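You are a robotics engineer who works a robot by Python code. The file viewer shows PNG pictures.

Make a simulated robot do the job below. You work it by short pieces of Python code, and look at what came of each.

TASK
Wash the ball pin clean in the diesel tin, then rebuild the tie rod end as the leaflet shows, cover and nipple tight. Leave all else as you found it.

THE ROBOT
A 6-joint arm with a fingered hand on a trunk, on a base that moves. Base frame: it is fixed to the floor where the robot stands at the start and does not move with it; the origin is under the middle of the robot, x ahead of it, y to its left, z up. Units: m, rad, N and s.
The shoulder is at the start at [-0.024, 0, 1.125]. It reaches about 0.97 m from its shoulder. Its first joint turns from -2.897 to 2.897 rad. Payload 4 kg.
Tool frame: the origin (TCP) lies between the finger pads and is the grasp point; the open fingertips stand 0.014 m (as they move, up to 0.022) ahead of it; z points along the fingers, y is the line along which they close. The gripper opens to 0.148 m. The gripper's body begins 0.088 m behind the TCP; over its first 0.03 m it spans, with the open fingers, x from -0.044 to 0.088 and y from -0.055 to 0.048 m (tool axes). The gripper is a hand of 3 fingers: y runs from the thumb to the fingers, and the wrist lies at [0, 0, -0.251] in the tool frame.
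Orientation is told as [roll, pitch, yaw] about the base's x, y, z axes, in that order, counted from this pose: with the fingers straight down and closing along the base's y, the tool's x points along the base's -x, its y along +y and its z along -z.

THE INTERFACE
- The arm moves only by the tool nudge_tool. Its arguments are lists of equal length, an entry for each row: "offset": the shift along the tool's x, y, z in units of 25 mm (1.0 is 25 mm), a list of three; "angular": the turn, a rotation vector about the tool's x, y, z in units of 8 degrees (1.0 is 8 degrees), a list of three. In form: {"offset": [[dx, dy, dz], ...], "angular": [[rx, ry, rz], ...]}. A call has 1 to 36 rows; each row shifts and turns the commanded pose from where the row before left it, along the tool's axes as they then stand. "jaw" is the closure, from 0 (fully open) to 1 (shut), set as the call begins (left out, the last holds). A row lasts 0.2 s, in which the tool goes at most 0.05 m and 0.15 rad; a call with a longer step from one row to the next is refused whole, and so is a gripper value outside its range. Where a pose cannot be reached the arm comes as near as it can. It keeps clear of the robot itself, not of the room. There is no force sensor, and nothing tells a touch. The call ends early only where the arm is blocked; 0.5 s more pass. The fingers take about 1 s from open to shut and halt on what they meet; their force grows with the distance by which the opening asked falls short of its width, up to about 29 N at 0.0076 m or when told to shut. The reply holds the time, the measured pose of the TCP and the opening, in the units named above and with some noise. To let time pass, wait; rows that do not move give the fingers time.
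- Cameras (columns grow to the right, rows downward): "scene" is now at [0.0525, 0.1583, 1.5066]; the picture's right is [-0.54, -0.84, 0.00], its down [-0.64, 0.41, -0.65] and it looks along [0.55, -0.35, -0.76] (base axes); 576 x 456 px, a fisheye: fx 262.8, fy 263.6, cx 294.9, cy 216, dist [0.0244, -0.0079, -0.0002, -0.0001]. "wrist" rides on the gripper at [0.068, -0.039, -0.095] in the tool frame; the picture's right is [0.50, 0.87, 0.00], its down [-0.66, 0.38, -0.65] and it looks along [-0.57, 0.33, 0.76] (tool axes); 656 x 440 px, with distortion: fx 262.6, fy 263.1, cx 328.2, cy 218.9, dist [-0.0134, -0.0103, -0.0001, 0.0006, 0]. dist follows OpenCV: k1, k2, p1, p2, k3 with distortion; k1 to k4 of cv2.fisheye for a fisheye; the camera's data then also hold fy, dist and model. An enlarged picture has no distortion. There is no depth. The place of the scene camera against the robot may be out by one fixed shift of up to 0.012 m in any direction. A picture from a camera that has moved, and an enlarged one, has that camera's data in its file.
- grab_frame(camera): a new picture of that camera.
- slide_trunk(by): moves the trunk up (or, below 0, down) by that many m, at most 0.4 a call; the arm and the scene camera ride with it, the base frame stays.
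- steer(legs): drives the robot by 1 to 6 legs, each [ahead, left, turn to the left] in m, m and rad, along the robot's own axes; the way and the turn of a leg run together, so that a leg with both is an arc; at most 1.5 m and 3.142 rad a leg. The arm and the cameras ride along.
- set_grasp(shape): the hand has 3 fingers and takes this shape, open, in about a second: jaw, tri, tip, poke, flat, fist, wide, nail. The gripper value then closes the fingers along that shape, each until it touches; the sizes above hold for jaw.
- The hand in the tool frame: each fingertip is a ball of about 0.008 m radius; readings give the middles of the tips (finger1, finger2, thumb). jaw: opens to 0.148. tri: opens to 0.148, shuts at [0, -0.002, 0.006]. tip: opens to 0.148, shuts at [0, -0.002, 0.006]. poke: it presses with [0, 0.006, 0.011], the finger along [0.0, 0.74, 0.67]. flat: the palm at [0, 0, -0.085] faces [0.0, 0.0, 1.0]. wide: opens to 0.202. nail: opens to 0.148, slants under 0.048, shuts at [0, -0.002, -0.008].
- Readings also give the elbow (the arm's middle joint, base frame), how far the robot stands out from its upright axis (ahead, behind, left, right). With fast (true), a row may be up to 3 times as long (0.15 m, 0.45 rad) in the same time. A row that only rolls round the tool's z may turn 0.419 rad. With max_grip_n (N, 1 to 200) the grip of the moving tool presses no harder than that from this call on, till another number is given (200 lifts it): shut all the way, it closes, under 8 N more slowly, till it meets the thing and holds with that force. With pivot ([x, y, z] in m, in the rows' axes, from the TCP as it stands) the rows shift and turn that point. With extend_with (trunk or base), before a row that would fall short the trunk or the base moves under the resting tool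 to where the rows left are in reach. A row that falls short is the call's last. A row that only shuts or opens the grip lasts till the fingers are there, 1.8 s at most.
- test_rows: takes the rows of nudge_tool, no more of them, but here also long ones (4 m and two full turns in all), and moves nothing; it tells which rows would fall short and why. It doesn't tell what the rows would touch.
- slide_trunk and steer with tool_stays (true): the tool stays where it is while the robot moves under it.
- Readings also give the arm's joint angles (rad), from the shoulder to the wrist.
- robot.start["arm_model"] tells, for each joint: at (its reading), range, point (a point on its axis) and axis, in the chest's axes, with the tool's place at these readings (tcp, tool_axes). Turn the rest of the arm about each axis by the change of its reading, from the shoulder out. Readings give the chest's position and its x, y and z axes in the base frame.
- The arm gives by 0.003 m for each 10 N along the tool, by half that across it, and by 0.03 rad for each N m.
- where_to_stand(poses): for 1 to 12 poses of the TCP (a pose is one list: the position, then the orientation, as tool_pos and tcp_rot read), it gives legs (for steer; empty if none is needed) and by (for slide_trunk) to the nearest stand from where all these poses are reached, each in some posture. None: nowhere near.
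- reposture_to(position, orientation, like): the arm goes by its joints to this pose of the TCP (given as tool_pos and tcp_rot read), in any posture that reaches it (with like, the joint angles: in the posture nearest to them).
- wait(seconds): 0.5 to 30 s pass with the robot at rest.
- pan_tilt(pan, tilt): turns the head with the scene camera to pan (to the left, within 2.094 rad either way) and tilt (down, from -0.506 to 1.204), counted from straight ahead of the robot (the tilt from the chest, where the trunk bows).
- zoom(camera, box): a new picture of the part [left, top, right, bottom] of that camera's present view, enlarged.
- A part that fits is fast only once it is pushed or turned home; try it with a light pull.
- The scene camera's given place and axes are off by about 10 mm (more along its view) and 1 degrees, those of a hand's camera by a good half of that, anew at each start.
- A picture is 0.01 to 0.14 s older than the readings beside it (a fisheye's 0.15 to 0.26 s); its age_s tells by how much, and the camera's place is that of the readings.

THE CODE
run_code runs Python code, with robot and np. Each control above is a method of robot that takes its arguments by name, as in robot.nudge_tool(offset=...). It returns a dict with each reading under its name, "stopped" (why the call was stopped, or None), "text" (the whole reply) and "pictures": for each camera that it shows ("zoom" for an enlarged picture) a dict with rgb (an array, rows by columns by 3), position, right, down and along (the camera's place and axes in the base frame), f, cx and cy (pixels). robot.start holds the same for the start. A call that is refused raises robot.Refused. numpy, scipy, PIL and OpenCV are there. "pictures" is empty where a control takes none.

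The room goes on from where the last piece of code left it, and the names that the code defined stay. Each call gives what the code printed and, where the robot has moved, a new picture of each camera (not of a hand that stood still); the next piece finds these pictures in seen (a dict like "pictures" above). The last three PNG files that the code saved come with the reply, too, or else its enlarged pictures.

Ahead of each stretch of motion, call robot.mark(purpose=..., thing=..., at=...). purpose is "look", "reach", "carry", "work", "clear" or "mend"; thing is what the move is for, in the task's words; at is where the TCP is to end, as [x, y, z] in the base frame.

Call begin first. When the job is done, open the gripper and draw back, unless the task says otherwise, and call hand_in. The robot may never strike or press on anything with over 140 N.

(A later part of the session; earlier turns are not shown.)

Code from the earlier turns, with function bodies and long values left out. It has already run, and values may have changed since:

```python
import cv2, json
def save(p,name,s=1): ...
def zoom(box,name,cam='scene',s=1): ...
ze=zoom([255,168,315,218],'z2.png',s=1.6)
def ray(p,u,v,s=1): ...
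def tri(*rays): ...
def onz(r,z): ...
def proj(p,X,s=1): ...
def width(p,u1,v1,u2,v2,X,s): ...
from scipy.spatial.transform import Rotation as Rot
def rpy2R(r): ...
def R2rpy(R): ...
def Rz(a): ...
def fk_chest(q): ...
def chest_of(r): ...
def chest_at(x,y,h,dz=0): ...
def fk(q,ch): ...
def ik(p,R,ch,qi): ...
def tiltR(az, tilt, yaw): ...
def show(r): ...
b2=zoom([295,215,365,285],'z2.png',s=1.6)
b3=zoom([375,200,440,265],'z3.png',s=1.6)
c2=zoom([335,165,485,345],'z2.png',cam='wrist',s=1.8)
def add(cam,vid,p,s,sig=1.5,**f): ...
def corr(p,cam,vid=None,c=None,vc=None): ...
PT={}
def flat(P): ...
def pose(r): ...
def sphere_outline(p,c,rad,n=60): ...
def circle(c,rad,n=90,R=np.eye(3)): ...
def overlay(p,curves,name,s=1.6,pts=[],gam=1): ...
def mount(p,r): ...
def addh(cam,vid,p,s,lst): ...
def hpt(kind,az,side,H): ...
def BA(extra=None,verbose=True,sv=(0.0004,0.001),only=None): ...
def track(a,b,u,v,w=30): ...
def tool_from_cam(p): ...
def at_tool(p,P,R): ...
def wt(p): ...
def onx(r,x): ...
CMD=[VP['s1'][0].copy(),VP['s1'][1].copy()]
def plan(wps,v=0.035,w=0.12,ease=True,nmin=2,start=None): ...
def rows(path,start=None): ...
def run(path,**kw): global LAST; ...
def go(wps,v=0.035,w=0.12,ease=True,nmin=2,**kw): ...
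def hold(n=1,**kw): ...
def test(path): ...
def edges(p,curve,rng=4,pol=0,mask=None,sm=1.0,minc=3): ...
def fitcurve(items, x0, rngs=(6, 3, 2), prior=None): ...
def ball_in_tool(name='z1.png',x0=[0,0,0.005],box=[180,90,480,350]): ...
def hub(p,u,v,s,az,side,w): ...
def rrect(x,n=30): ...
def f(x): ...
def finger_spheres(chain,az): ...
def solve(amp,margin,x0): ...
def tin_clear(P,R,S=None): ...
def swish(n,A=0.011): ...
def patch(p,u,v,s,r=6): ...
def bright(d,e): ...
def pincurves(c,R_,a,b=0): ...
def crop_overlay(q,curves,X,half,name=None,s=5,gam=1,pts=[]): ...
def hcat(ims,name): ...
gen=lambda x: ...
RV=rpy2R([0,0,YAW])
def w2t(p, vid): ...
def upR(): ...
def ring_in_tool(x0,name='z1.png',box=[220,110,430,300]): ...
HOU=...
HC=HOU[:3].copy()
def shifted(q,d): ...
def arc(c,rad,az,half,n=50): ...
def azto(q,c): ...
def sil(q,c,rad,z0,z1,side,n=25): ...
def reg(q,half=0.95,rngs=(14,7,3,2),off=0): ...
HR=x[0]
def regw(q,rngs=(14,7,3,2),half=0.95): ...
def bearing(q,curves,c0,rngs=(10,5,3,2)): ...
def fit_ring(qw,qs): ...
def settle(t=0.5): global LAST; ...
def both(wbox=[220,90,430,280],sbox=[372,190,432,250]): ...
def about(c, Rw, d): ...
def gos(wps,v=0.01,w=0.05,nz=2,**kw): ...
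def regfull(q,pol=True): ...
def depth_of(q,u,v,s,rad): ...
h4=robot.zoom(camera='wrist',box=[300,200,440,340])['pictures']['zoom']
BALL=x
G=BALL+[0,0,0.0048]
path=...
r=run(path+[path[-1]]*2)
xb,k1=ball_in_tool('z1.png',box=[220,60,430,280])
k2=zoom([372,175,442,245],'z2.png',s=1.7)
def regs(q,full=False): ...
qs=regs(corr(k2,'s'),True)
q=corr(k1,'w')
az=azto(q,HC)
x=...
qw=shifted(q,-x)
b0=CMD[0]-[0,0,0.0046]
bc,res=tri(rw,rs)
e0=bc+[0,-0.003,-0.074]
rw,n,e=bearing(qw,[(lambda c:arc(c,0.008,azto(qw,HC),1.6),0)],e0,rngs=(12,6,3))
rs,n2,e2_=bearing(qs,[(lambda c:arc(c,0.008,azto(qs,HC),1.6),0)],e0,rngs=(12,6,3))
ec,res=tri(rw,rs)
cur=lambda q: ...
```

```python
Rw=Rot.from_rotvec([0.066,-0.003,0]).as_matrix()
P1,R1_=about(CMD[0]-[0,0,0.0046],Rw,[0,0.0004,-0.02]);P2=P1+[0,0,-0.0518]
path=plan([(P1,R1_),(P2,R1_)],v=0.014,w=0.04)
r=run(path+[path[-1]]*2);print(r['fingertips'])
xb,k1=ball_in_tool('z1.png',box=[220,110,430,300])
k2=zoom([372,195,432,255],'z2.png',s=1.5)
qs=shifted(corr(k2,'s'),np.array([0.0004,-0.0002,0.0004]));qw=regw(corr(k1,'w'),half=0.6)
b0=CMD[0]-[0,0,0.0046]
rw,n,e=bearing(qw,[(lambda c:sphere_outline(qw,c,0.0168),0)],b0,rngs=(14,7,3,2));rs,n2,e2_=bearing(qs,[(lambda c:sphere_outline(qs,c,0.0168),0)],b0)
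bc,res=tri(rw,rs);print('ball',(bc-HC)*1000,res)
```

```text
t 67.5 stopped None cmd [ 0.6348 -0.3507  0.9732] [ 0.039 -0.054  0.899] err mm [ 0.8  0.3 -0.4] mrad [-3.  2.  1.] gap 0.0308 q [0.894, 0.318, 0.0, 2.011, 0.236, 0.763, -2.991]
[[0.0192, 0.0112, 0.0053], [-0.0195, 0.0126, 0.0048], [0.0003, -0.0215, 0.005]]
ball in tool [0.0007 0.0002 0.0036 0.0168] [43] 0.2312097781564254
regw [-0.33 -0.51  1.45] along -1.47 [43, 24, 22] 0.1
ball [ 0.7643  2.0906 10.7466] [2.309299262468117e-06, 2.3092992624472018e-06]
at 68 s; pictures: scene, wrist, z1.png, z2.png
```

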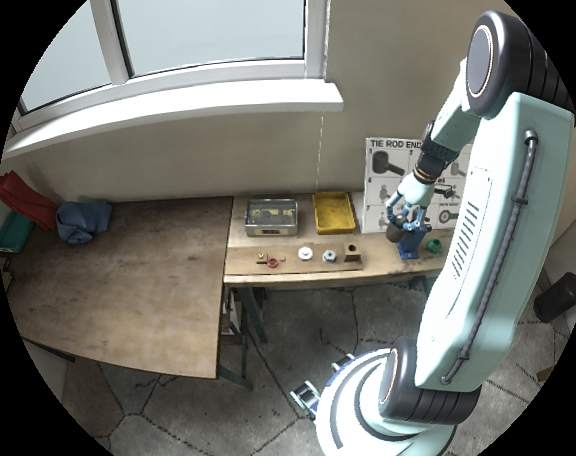

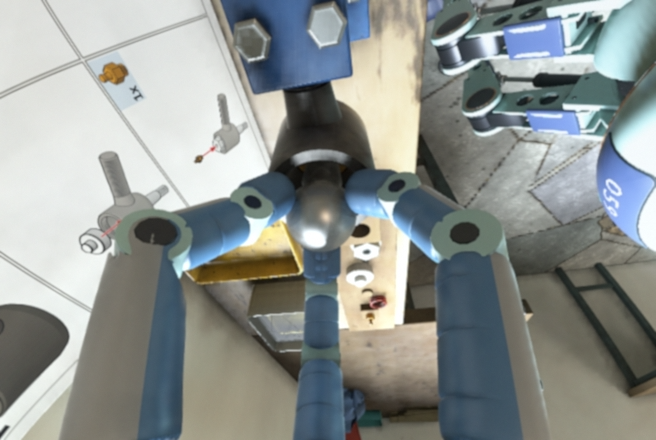

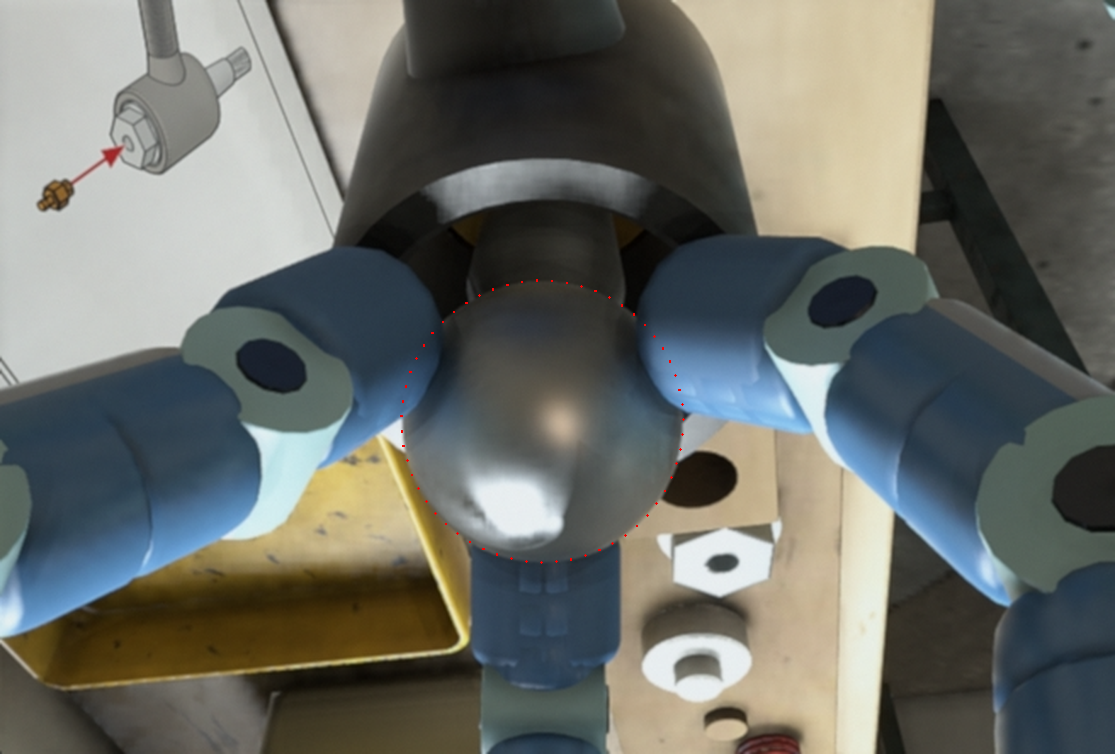

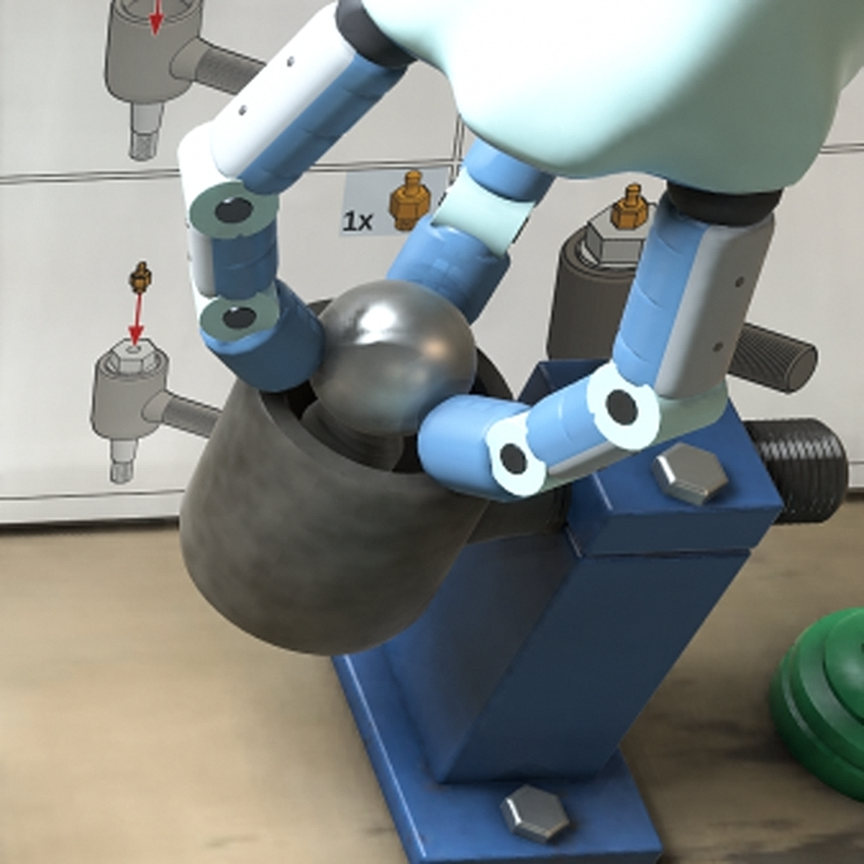

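```python
r=gos([(CMD[0]+[-0.0006,-0.0017,-0.0007],None)],nz=1)
robot.mark(purpose='clear',thing='ball pin',at=CMD[0].tolist())
r=hold(1,jaw=0.62);settle();print(r['fingertips'])
h1b,h2b=both(wbox=[240,100,410,260],sbox=[365,200,435,270])
qw=regfull(corr(h1b,'w'))
x,n,e=fitcurve([(qw,lambda x:sphere_outline(qw,x,0.0168),0,lambda i,uv:uv[1]>proj(qw,HC-[0,0,0.046])[0,1]+20)],HC-[0,0,0.046],rngs=(12,6,3),prior=lambda x:(x[:2]-HC[:2])/0.0003);print((x-HC)*1000,n,e)
overlay(qw,[circle(HC,HOU[4]),sphere_outline(qw,x,0.0168)],'z1.png',s=1.6,gam=0.55);overlay(h2b,[],'z2.png',s=1.5,gam=0.7)
```

```text
t 68.0 stopped None cmd [ 0.6342 -0.3524  0.9725] [ 0.039 -0.054  0.899] err mm [3.1 0.1 0.2] mrad [-3.  2.  1.] gap 0.0308 q [0.897, 0.321, 0.0, 2.009, 0.237, 0.761, -2.995]
t 69.3 stopped None cmd [ 0.6342 -0.3524  0.9725] [ 0.039 -0.054  0.899] err mm [2.3 0.7 0.1] mrad [-6. -3.  2.] gap 0.0572 q [0.899, 0.319, 0.0, 2.012, 0.237, 0.759, -2.997]
settled err mm [2.3 0.8 0.1] gap 0.0573
[[0.0322, 0.0186, 0.0061], [-0.031, 0.0182, 0.006], [0.0, -0.0364, 0.0062]]
regfull [ 1.03 -0.91  0.29] [81, 85] 0.27
[ -0.1735  -0.0005 -43.9067] [19] 0.13494923066324724
at 70 s; pictures: scene, wrist, z1.png, z2.png
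```

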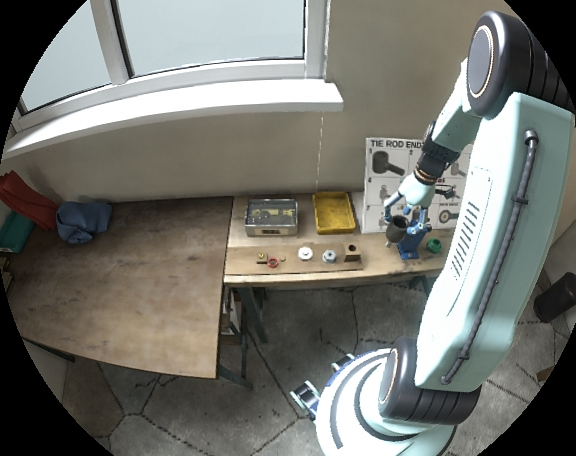

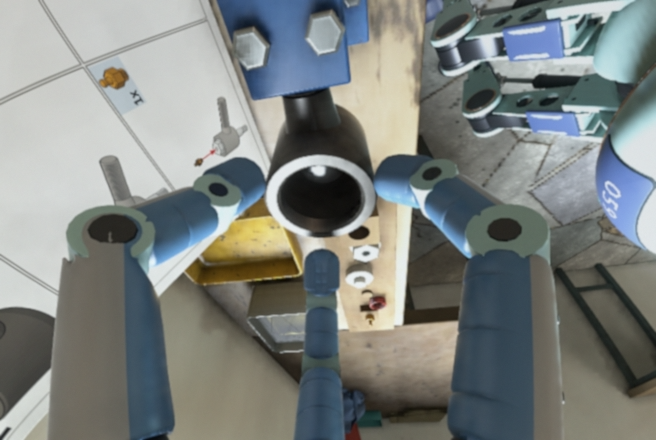

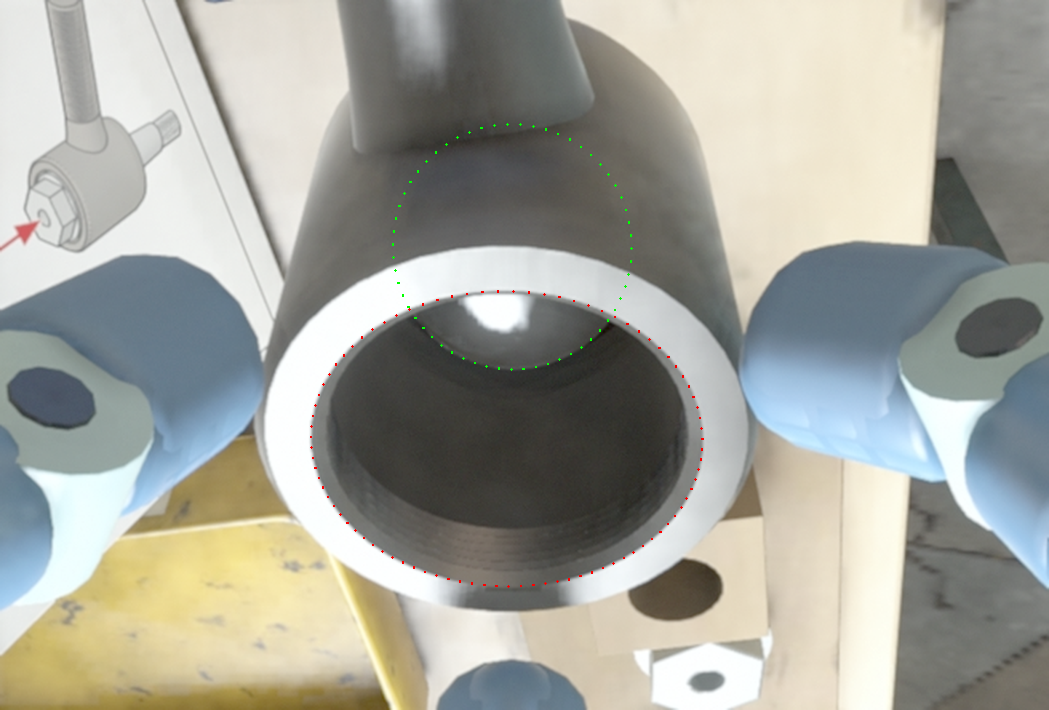

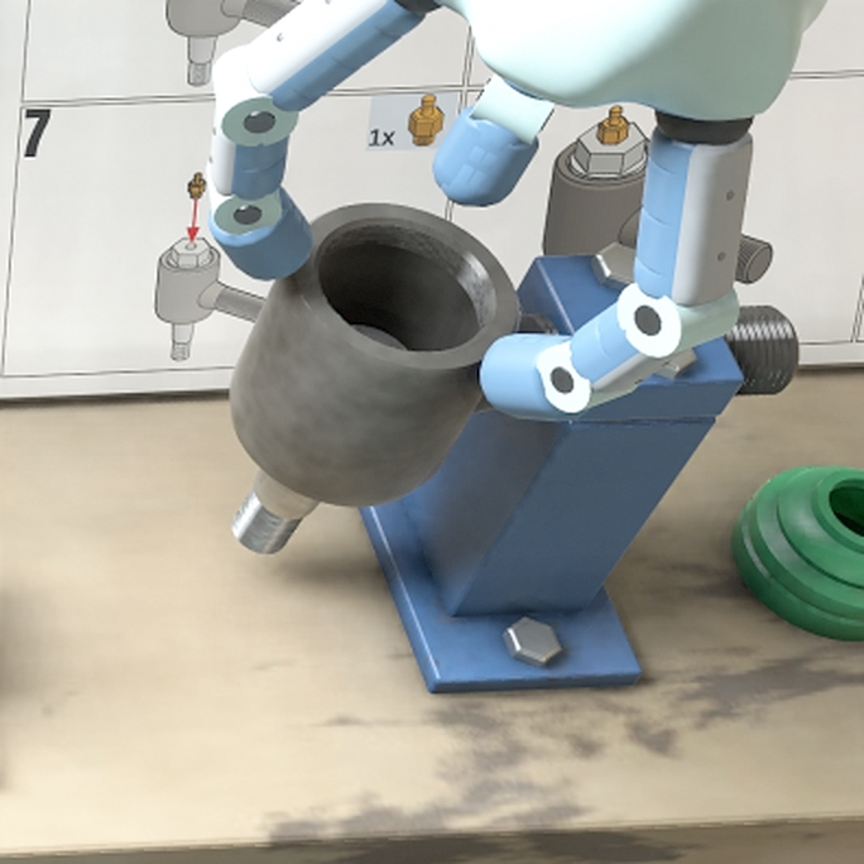

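```python
qb2=corr(b2,'s','s1');qze=corr(ze,'s','s0');qc2=corr(c2,'w','w1');qk=shifted(corr(h4,'w'),np.array([-0.00065,0.0004,-0.0005]))
ZB=PT['board_fl'][2];print(ZB,PT['seat_boss'],PT['spr'],PT['cov'],PT['nip_top'])
def seat_items(q,sgn=1):
    az=azto(q,np.array([0.62,-0.092,0.84]))
    return [(q,lambda x:arc([x[0],x[1],x[2]],x[3],az+np.pi,1.0 if q is qc2 else 1.5),0,None),(q,lambda x:arc([x[0],x[1],x[2]],x[3],az,1.2),0,None),(q,lambda x:arc([x[0],x[1],x[4]],x[5],az,1.3,20),0,None),(q,lambda x:arc([x[0],x[1],x[6]],x[3],az,1.2),0,None)]
x,n,e=fitcurve(seat_items(qb2)+seat_items(qze)+seat_items(qc2),[0.6215,-0.0918,0.8435,0.0203,0.852,0.0078,ZB],rngs=(4,3,2));print(x,n,e);SEAT=x
cur=[circle(x[:3],x[3]),circle([x[0],x[1],x[4]],x[5],40),circle([x[0],x[1],x[6]],x[3]),circle(x[:3],x[5],40)]
hcat([crop_overlay(qb2,cur,x[:3],75,s=3.5),crop_overlay(qze,cur,x[:3],70,s=3.7),crop_overlay(qc2,cur,x[:3],50,s=5)],'z1.png')
```

```text
0.8283199962088464 [ 0.6221 -0.092   0.8522] [0.5951 0.0026 0.8404] [ 0.6096 -0.1615  0.85  ] [0.6113 0.0348 0.8599]
[ 0.6218 -0.0916  0.8427  0.0206  0.8526  0.0089  0.8301] [50, 48, 16, 43, 50, 45, 15, 33, 45, 50, 20, 26] 0.12025418452484439
at 70 s; pictures: z1.png
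```

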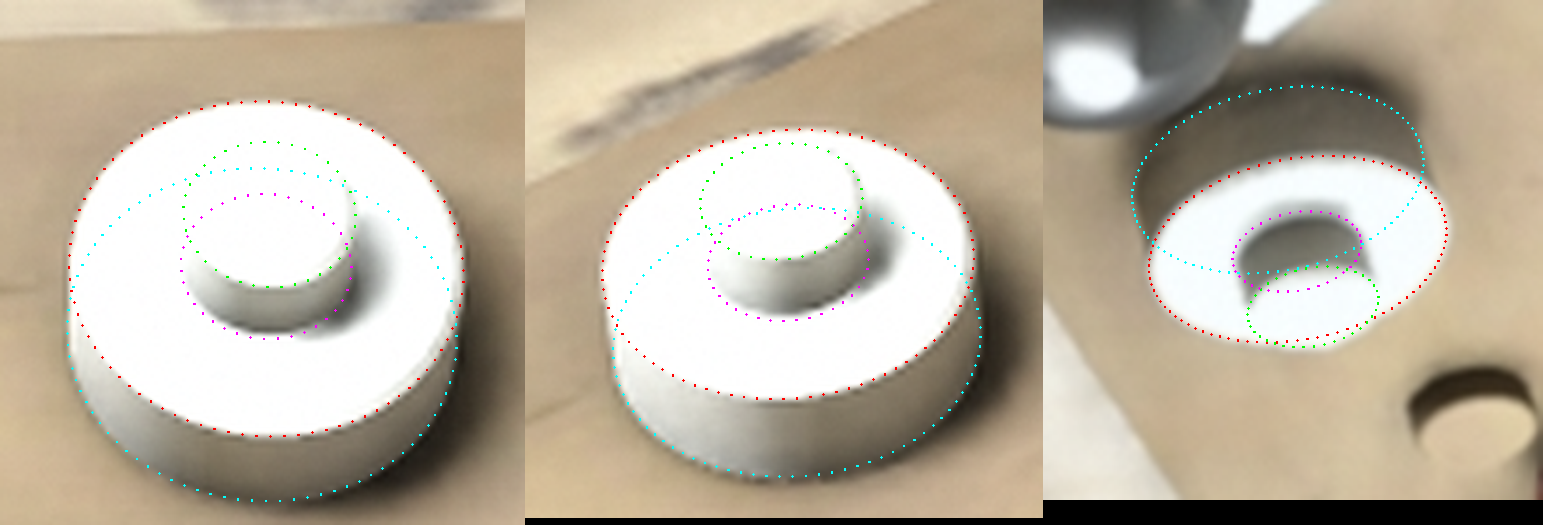

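```python
YAW=0.8;RV=rpy2R([0,0,YAW])
G=np.array([0.6215,-0.0918,0.8427+0.0032])
robot.mark(purpose='reach',thing='white upper seat',at=G.tolist())
path=plan([([0.634,-0.345,0.992],None),([0.626,-0.23,0.975],RV),([0.622,-0.11,0.905],RV),(G+[0,0,0.018],RV),(G,RV)],v=0.03)
r=run(path+[path[-1]]*2);print(r['fingertips'])
def seat_in_tool(x0,name='z1.png',box=[220,110,430,300],p=None):
    p=p or robot.zoom(camera='wrist',box=box)['pictures']['zoom'];q=wt(p);az=np.radians(-30)
    M=lambda x:Rot.from_rotvec([x[3],x[4],0]).as_matrix().T
    items=[(q,lambda x:arc([0,0,0],0.0204,az,0.75,30)@M(x)+x[:3],0,None),(q,lambda x:arc([0,0,0],0.0204,az+2.0,0.6,25)@M(x)+x[:3],0,None),(q,lambda x:arc([0,0,0],0.0204,az-2.0,0.6,25)@M(x)+x[:3],0,None)]
    x,n,e=fitcurve(items,list(x0)+[0,0],rngs=(14,7,3,2),prior=lambda x:x[3:]/0.01)
    overlay(q,[circle([0,0,0],0.0204)@M(x)+x[:3],circle([0,0,0.0142],0.0204)@M(x)+x[:3],circle([0,0,-0.0095],0.0083,40)@M(x)+x[:3]],name,s=1.6);print('seat top in tool',x,n,round(e,2),'world offset',CMD[1]@x[:3]);return x,p
x,p=seat_in_tool([0,0,0.003])
k2=zoom([275,220,335,280],'z2.png',s=1.5)
```

```text
t 73.1 stopped None cmd [ 0.6215 -0.0918  0.8459] [0.  0.  0.8] err mm [0.1 0.6 0.5] mrad [ 2. -2.  1.] gap 0.0573 q [0.223, 0.52, 0.0, 2.094, 0.082, 0.398, -2.124]
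[[0.0319, 0.0181, 0.0064], [-0.031, 0.0182, 0.006], [0.0, -0.0364, 0.0062]]
seat top in tool [-0.0007  0.      0.0027  0.0253  0.0375] [30, 25, 25] 0.28 world offset [ 0.0005  0.0005 -0.0027]
at 73 s; pictures: scene, wrist, z1.png, z2.png
```

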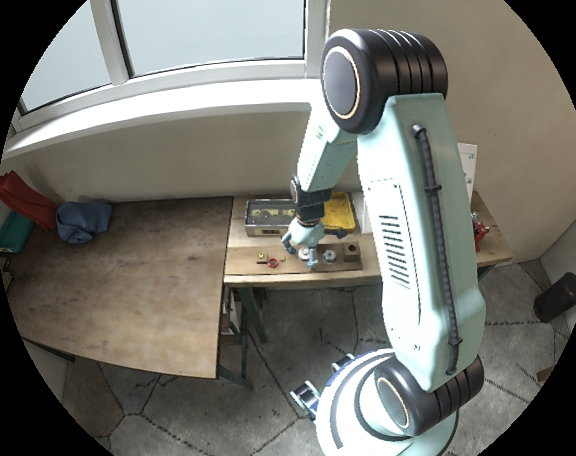

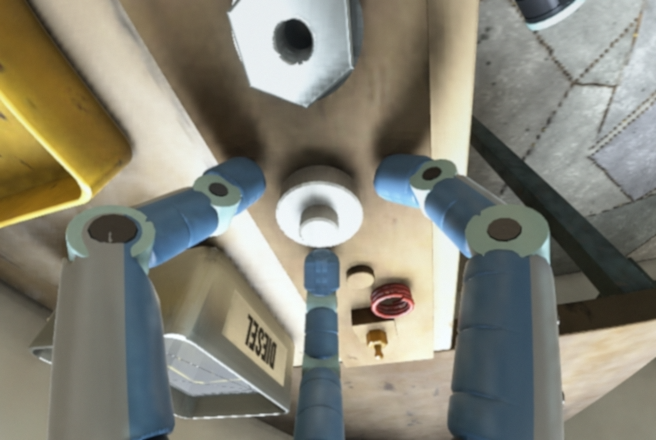

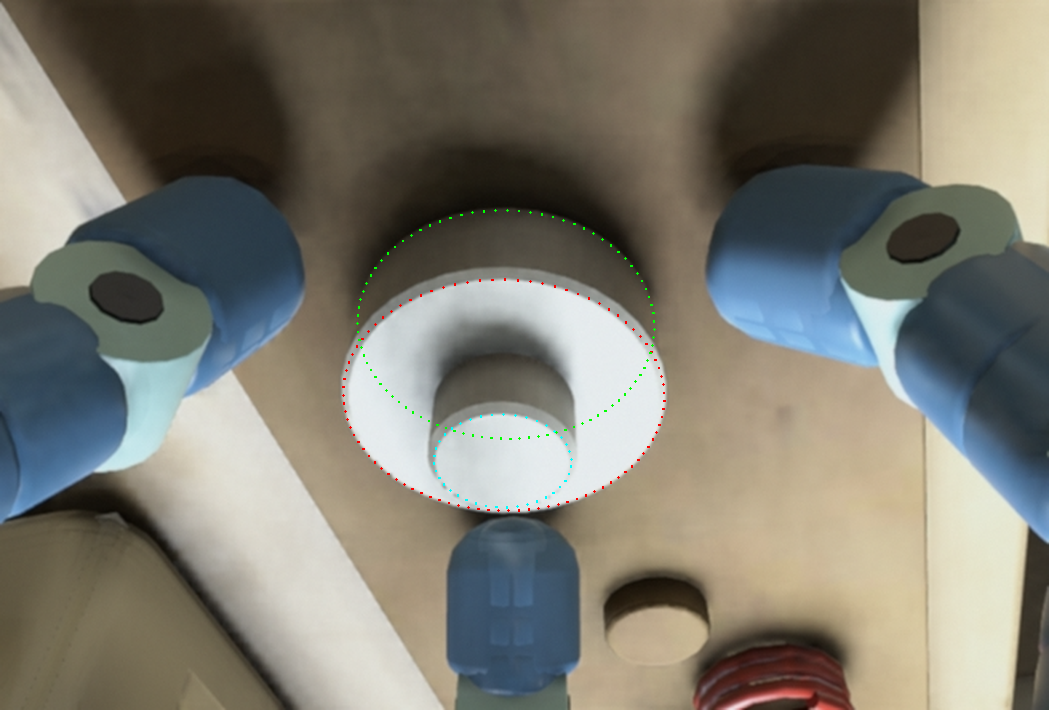

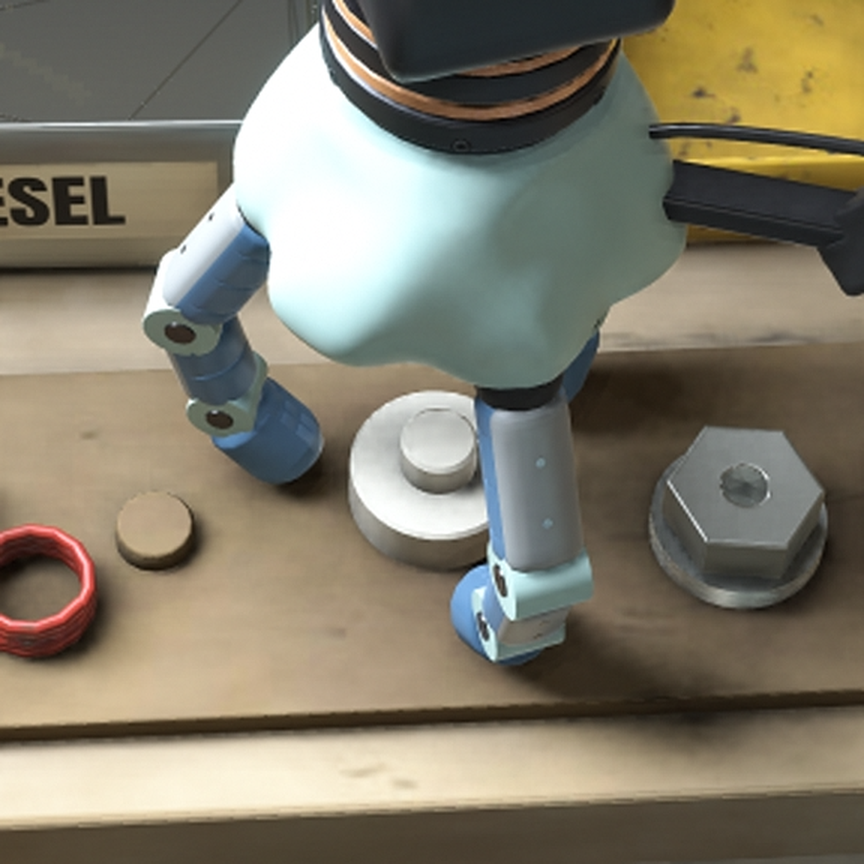

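```python
SEAT_REF=p
r=hold(1,jaw=1.0,max_grip_n=7);print(r['fingertips'])
assert 0.033<r['finger_gap']<0.042
pa=robot.zoom(camera='wrist',box=[220,110,430,300])['pictures']['zoom']
robot.mark(purpose='carry',thing='white upper seat',at=[HC[0],HC[1],0.971])
path=plan([(G+[0,-0.002,0.04],RV),([0.626,-0.19,0.975],RV),([0.632,-0.305,1.0],RV),([HC[0]-0.0015,HC[1],0.980],RV)],v=0.03)
r=run(path+[path[-1]]*3);print(r['fingertips'])
h1b,h2b=both()
overlay(h1b,[],'z1.png',s=1.6);overlay(h2b,[],'z2.png',s=1.6)
```

```text
t 74.6 stopped None cmd [ 0.6215 -0.0918  0.8459] [0.  0.  0.8] err mm [0.2 0.6 0.6] mrad [ 2. -2.  1.] gap 0.038 q [0.223, 0.52, 0.0, 2.096, 0.082, 0.398, -2.124]
[[0.0219, 0.0132, 0.0056], [-0.024, 0.0122, 0.0058], [0.0002, -0.0273, 0.0051]]
t 78.1 stopped None cmd [ 0.6338 -0.3508  0.98  ] [0.  0.  0.8] err mm [ 1.1 -0.4 -0.5] mrad [-3. -1.  2.] gap 0.0381 q [0.866, 0.286, 0.0, 2.026, 0.147, 0.745, -2.794]
[[0.0216, 0.0126, 0.0053], [-0.0223, 0.0123, 0.0049], [0.0002, -0.0273, 0.0051]]
at 78 s; pictures: scene, wrist, z1.png, z2.png
```

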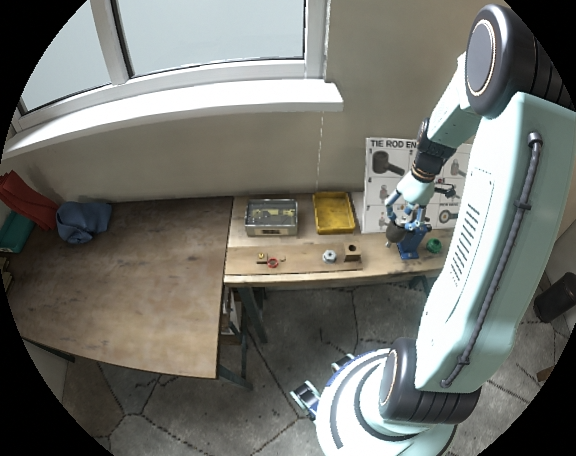

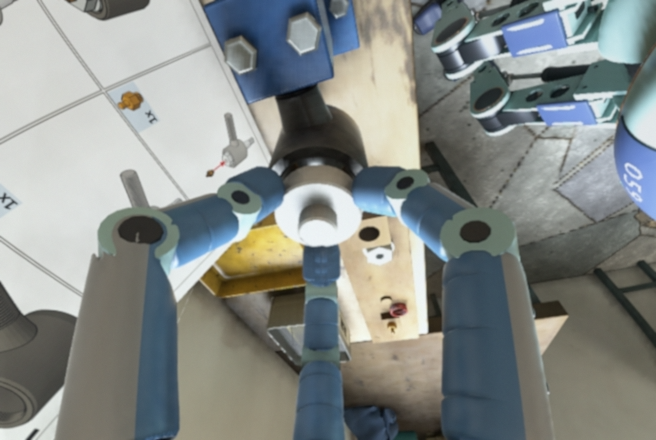

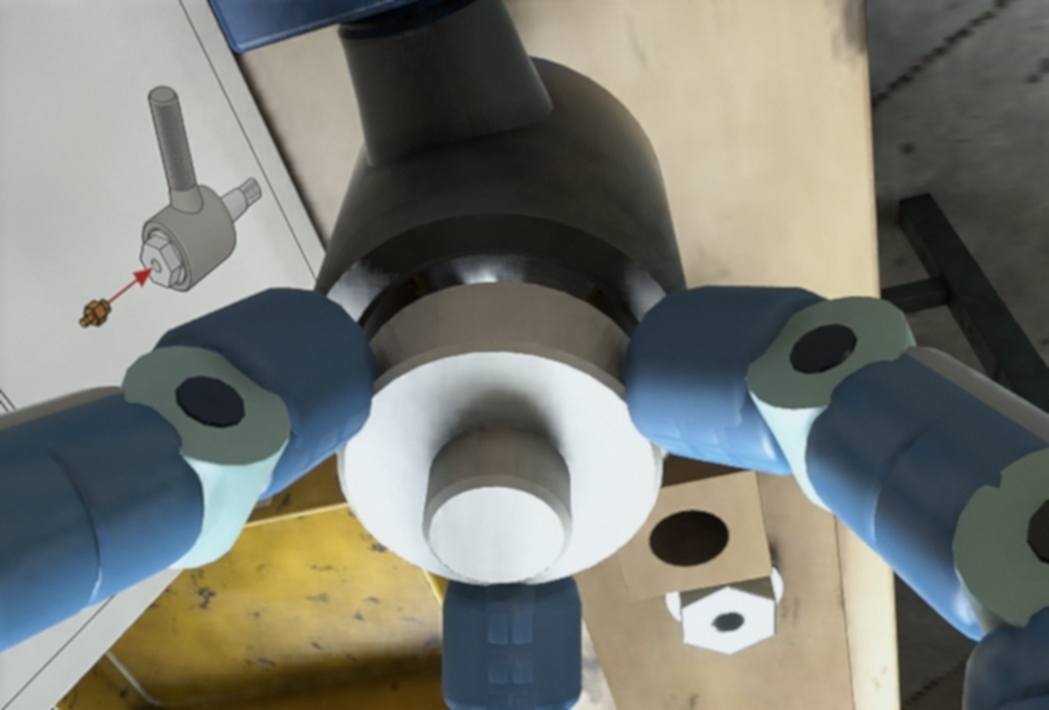

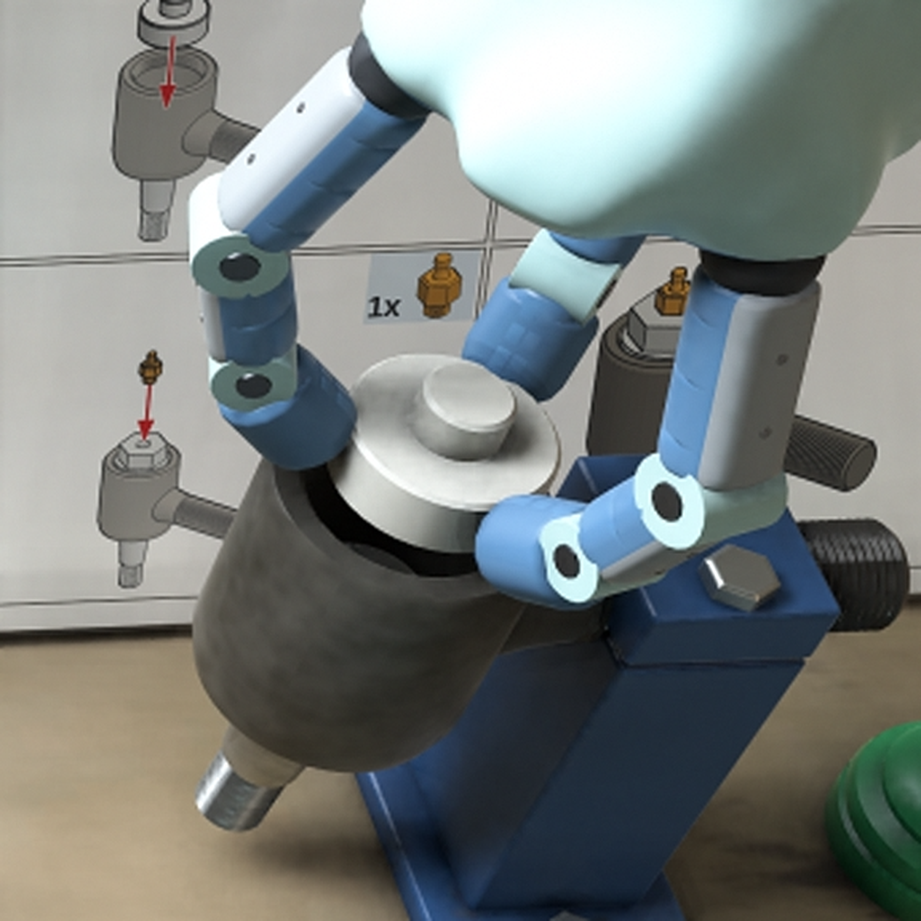

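```python
def cross(qw,qs,cw,cs,c0,label,rw=(14,7,3,2),rs=(8,4,2)):
    a,n,e=bearing(qw,cw,c0,rngs=rw);b,n2,e2_=bearing(qs,cs,c0,rngs=rs)
    c,res=tri(a,b);print(label,((c-HC)*1000).round(2),'miss',round(res[0]*2000,2),n,e,n2,e2_);return c
def fit_seat(qw,qs,bottom=True):
    aw,as_=azto(qw,HC),azto(qs,HC);c0=CMD[0]+[0.001,0,-0.003]
    top=cross(qw,qs,[(lambda c:arc(c,0.0198,aw,0.7,30),1*0),(lambda c:arc(c,0.0200,aw+2.1,0.5,20),0),(lambda c:arc(c,0.0200,aw-2.1,0.5,20),0)],
        [(lambda c:arc(c-[0,0,0.0004],0.0201,as_+np.pi-0.95,0.5,20),0),(lambda c:arc(c-[0,0,0.0004],0.0201,as_+np.pi+0.95,0.5,20),0),(lambda c:arc(c-[0,0,0.0007],0.0203,as_,0.6,20),0)],c0,'top')
    cur=[circle(top,0.0198),circle(HC,HOU[4]),circle(top-[0,0,0.0142],0.0203),circle(top+[0,0,0.0095],0.0078,40)]
    if bottom:
        bot=cross(qw,qs,[(lambda c:arc(c,0.0203,aw,0.85,40),0)],[(lambda c:arc(c,0.0203,as_,0.85,40),0)],top-[0,0,0.0142],'bottom',rw=(5,3,2),rs=(3,2))
    hcat([crop_overlay(qw,cur,HC,170,s=2.2),crop_overlay(qs,cur,HC,120,s=3.1)],'z1.png');return top
qs=regs(corr(h2b,'s'));qw=regw(corr(h1b,'w'),half=0.8)
top=fit_seat(qw,qs)
```

```text
regs [-0.53  0.03 -0.44] [50, 24] 0.32
regw [ 0.45 -0.54  2.51] along -2.25 [18, 24, 20] 0.11
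top [-0.76 -1.06 20.05] miss 0.56 [30, 17, 17] 0.19 [12, 18, 20] 0.23
bottom [-0.91 -1.46  6.04] miss 0.63 [39] 0.27 [37] 0.05
at 78 s; pictures: z1.png
```

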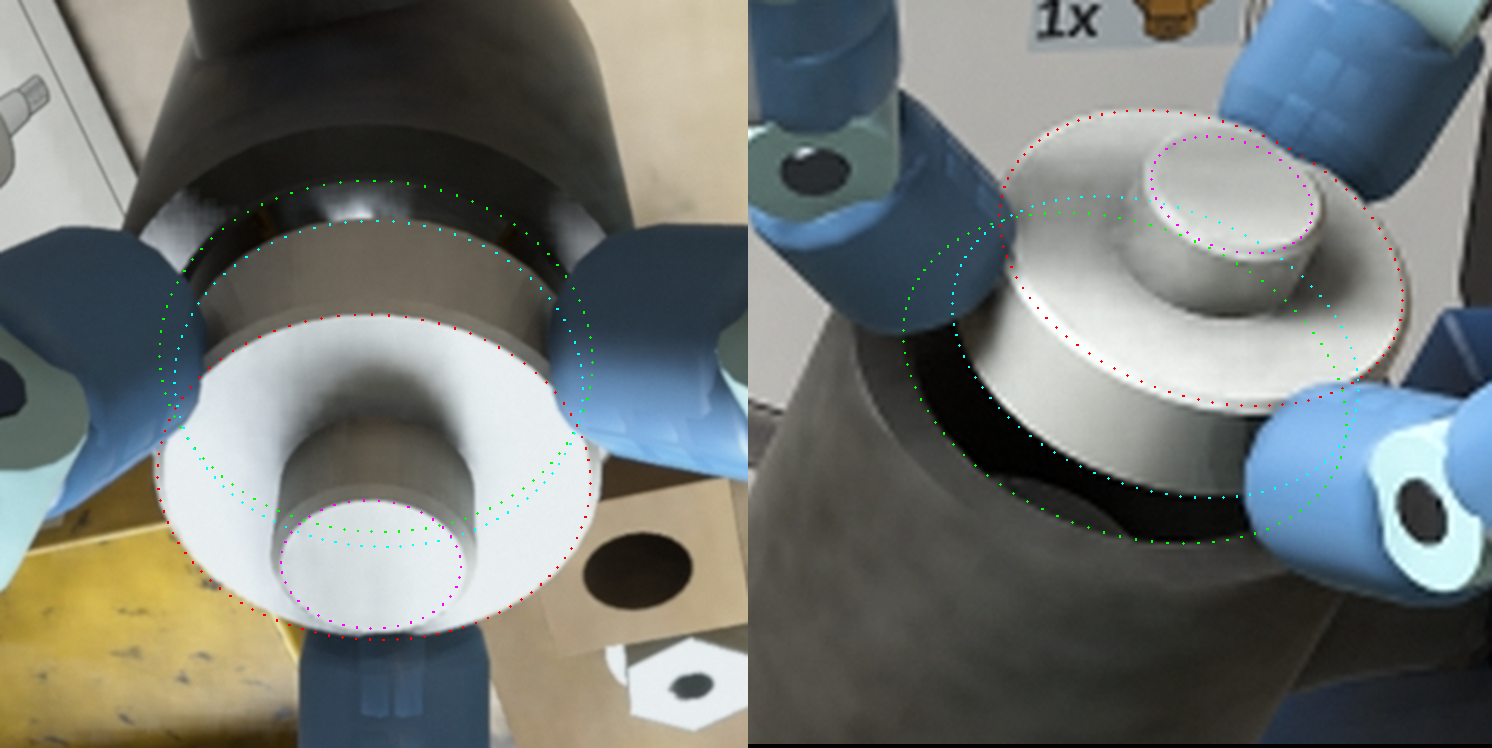

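```python
P1=CMD[0]+[0.0008,0.0011,-0.003]
r=gos([(P1,None),(P1+[0,0,-0.0045],None)],v=0.003);print(r['fingertips'])
h1b,h2b=both()
qs=shifted(corr(h2b,'s'),np.array([0.0005,-0.0001,0.0004]));qw=regw(corr(h1b,'w'),half=0.6)
top=fit_seat(qw,qs,False)
```

```text
t 79.2 stopped None cmd [ 0.6346 -0.3497  0.9725] [0.  0.  0.8] err mm [0.2 0.9 0.2] mrad [-3. -1.  2.] gap 0.0381 q [0.857, 0.302, 0.0, 2.032, 0.148, 0.724, -2.791]
[[0.0216, 0.0126, 0.0053], [-0.0223, 0.0123, 0.0049], [0.0002, -0.0273, 0.0051]]
regw [ 1.45 -0.04  4.28] along -3.18 [46, 19, 15] 0.2
top [ 0.7   0.22 11.46] miss 1.43 [30, 4, 3] 0.18 [12, 20, 20] 0.2
at 79 s; pictures: scene, wrist, z1.png
```

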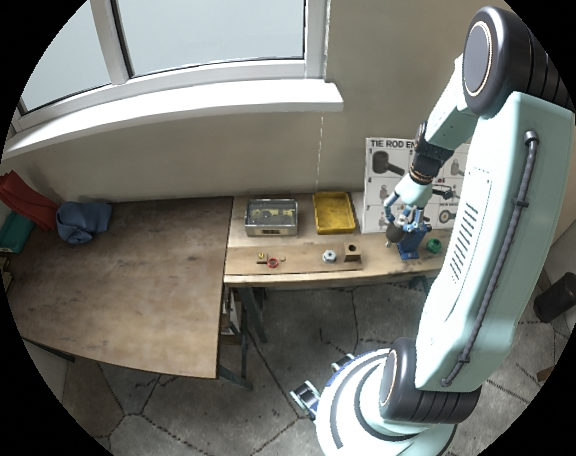

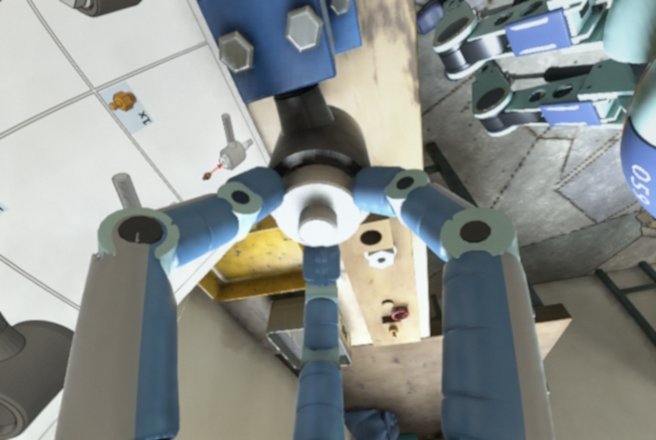

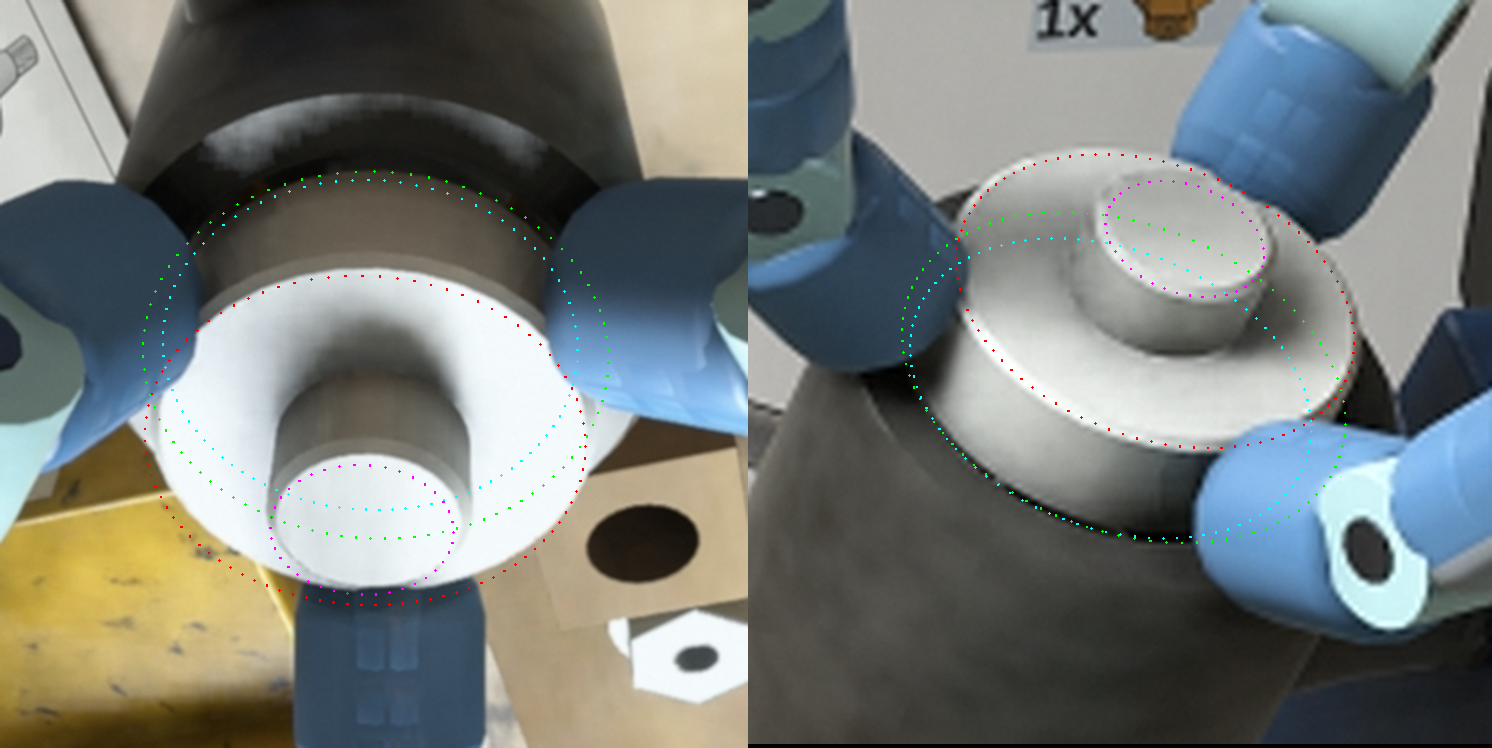

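```python
def regw2(q,rngs=(12,6,3,2),half=0.75,pol=0):
    az=azto(q,HC);u=HC-q['position'];u/=np.linalg.norm(u)
    items=[(q,lambda x:arc(HC+x,HOU[3],az,half),pol,None),(q,lambda x:sil(q,HC+x,HR,0.912+x[2],0.942+x[2],1),0,None),(q,lambda x:sil(q,HC+x,HR,0.912+x[2],0.942+x[2],-1),0,None)]
    x,n,e=fitcurve(items,[0.0004,-0.0005,0.0012],rngs=rngs,prior=lambda x:x/0.002)
    print('regw2',(x*1000).round(2),'along',round(x@u*1000,2),n,round(e,2));return shifted(q,-x)
settle()
h1b,h2b=both()
qs=regs(corr(h2b,'s'));qw=regw2(corr(h1b,'w'))
top=fit_seat(qw,qs,False)
```

```text
settled err mm [0.2 0.9 0.4] gap 0.0381
regs [-0.19 -0.14 -0.07] [41, 21] 0.23
regw2 [ 1.52 -0.12  0.04] along 0.16 [49, 24, 23] 0.08
top [ 0.33  1.59 12.75] miss 0.47 [30, 15, 19] 0.23 [12, 18, 20] 0.17
at 80 s; pictures: scene, wrist, z1.png
```

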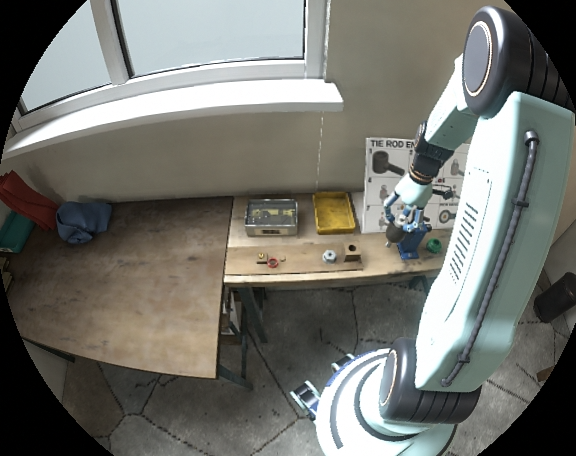

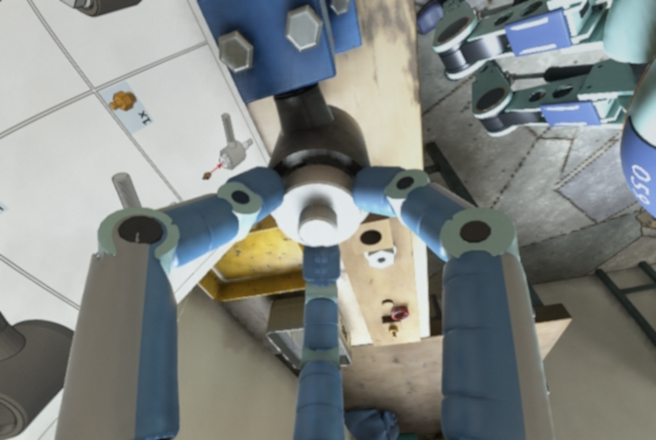

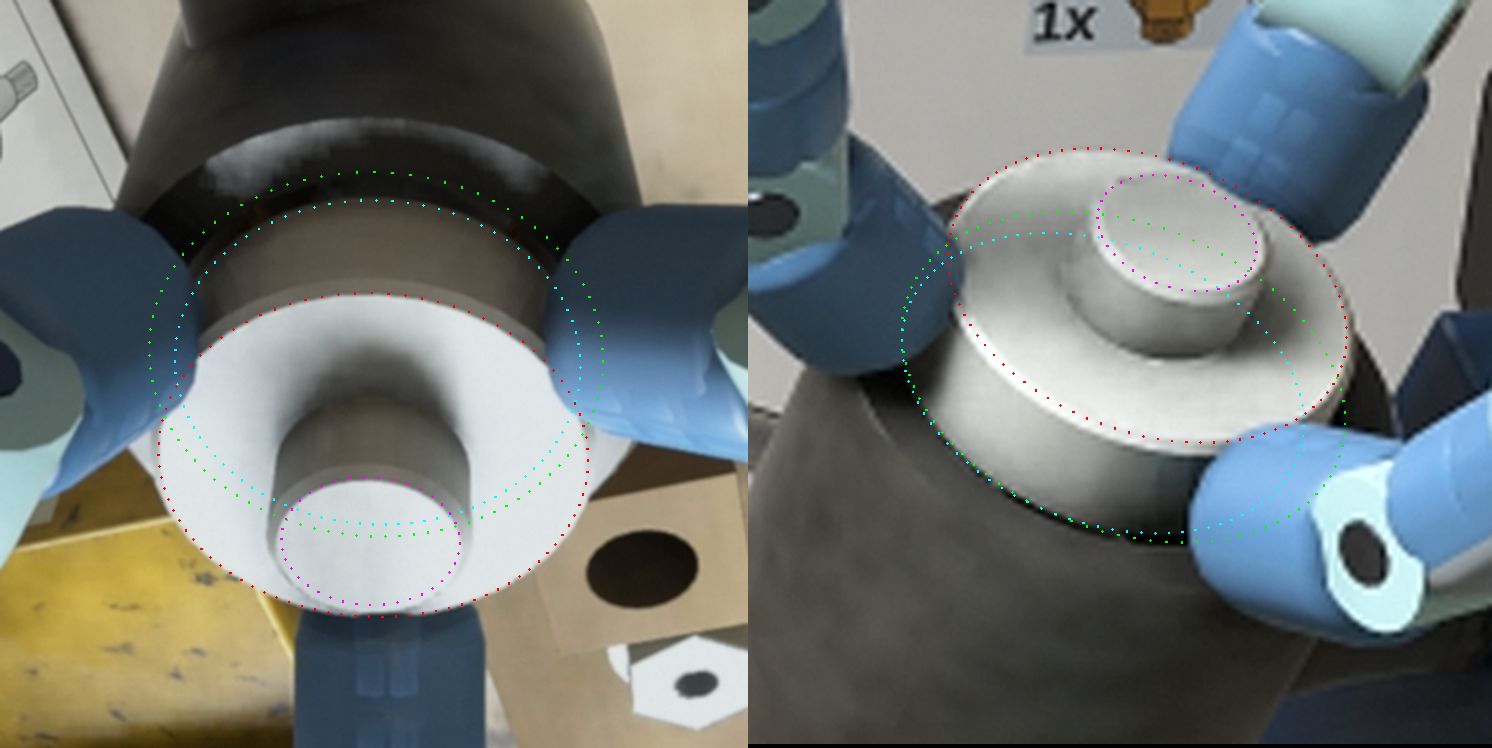

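```python
def regs2(p):
    # register the scene picture on fixed points, against the first picture from this stand
    q=corr(p,'s');ref=corr(b3,'s','s1');out=[]
    for X in SREF:
        u0=proj(ref,X)[0];u1=proj(q,X)[0];k=q['f']/ref['f'];w=22
        if not(w+8<u1[0]<568-w and w+8<u1[1]<568-w): continue
        g=lambda a:cv2.cvtColor(a['rgb'],cv2.COLOR_RGB2GRAY).astype(np.float32)
        up=4;M=np.float32([[1/k/up,0,u0[0]-w/k],[0,1/k/up,u0[1]-w/k]]);T=cv2.warpAffine(g(ref),M,(2*w*up,2*w*up),flags=cv2.INTER_CUBIC|cv2.WARP_INVERSE_MAP)
        M=np.float32([[1/up,0,u1[0]-w-6],[0,1/up,u1[1]-w-6]]);I=cv2.warpAffine(g(q),M,((2*w+12)*up,(2*w+12)*up),flags=cv2.INTER_CUBIC|cv2.WARP_INVERSE_MAP)
        m=cv2.matchTemplate(I,T,cv2.TM_CCOEFF_NORMED);_,sc,_,loc=cv2.minMaxLoc(m)
        if sc>0.85: out.append((np.array(loc)/up-6)*((X-q['position'])@q['along'])/q['f'])
    d=np.median(out,0);x=d[0]*q['right']+d[1]*q['down'];print('regs2',(x*1000).round(2),len(out),(np.std(out,0)*1000).round(2));return shifted(q,-x)
ref=corr(b3,'s','s1')
SREF=[onx(ray(ref,88,310,1.6),0.76),onx(ray(ref,520,482,1.6),0.615),onx(ray(ref,680,478,1.6),0.615),onz(ray(ref,476,727,1.6),0.832),onz(ray(ref,623,402,1.6),0.9426),onx(ray(ref,140,445,1.6),0.66),onx(ray(ref,290,575,1.6),0.62)]
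r=gos([(CMD[0]+[-0.0003,-0.0012,-0.0008],None),(CMD[0]+[-0.0003,-0.0012,-0.0022],None)],v=0.003,nz=2);print(r['fingertips'])
h1b,h2b=both()
qs=regs2(h2b);qw=regw2(corr(h1b,'w'),half=0.65)
top=fit_seat(qw,qs,False)
```

```text
t 80.4 stopped None cmd [ 0.6343 -0.3509  0.9703] [0.  0.  0.8] err mm [ 1.1  1.7 -1.2] mrad [-3. -1.  2.] gap 0.0389 q [0.86, 0.304, 0.0, 2.033, 0.152, 0.719, -2.796]
[[0.0216, 0.0126, 0.0053], [-0.0223, 0.0123, 0.0049], [0.0002, -0.0273, 0.0051]]
regs2 [-0.61  0.12 -0.53] 5 [0.09 0.12]
regw2 [ 0.91 -1.35  0.07] along -0.69 [48, 24, 20] 0.12
top [-0.26  0.41 11.78] miss 0.13 [30, 19, 18] 0.47 [18, 20, 20] 0.28
at 80 s; pictures: scene, wrist, z1.png
```

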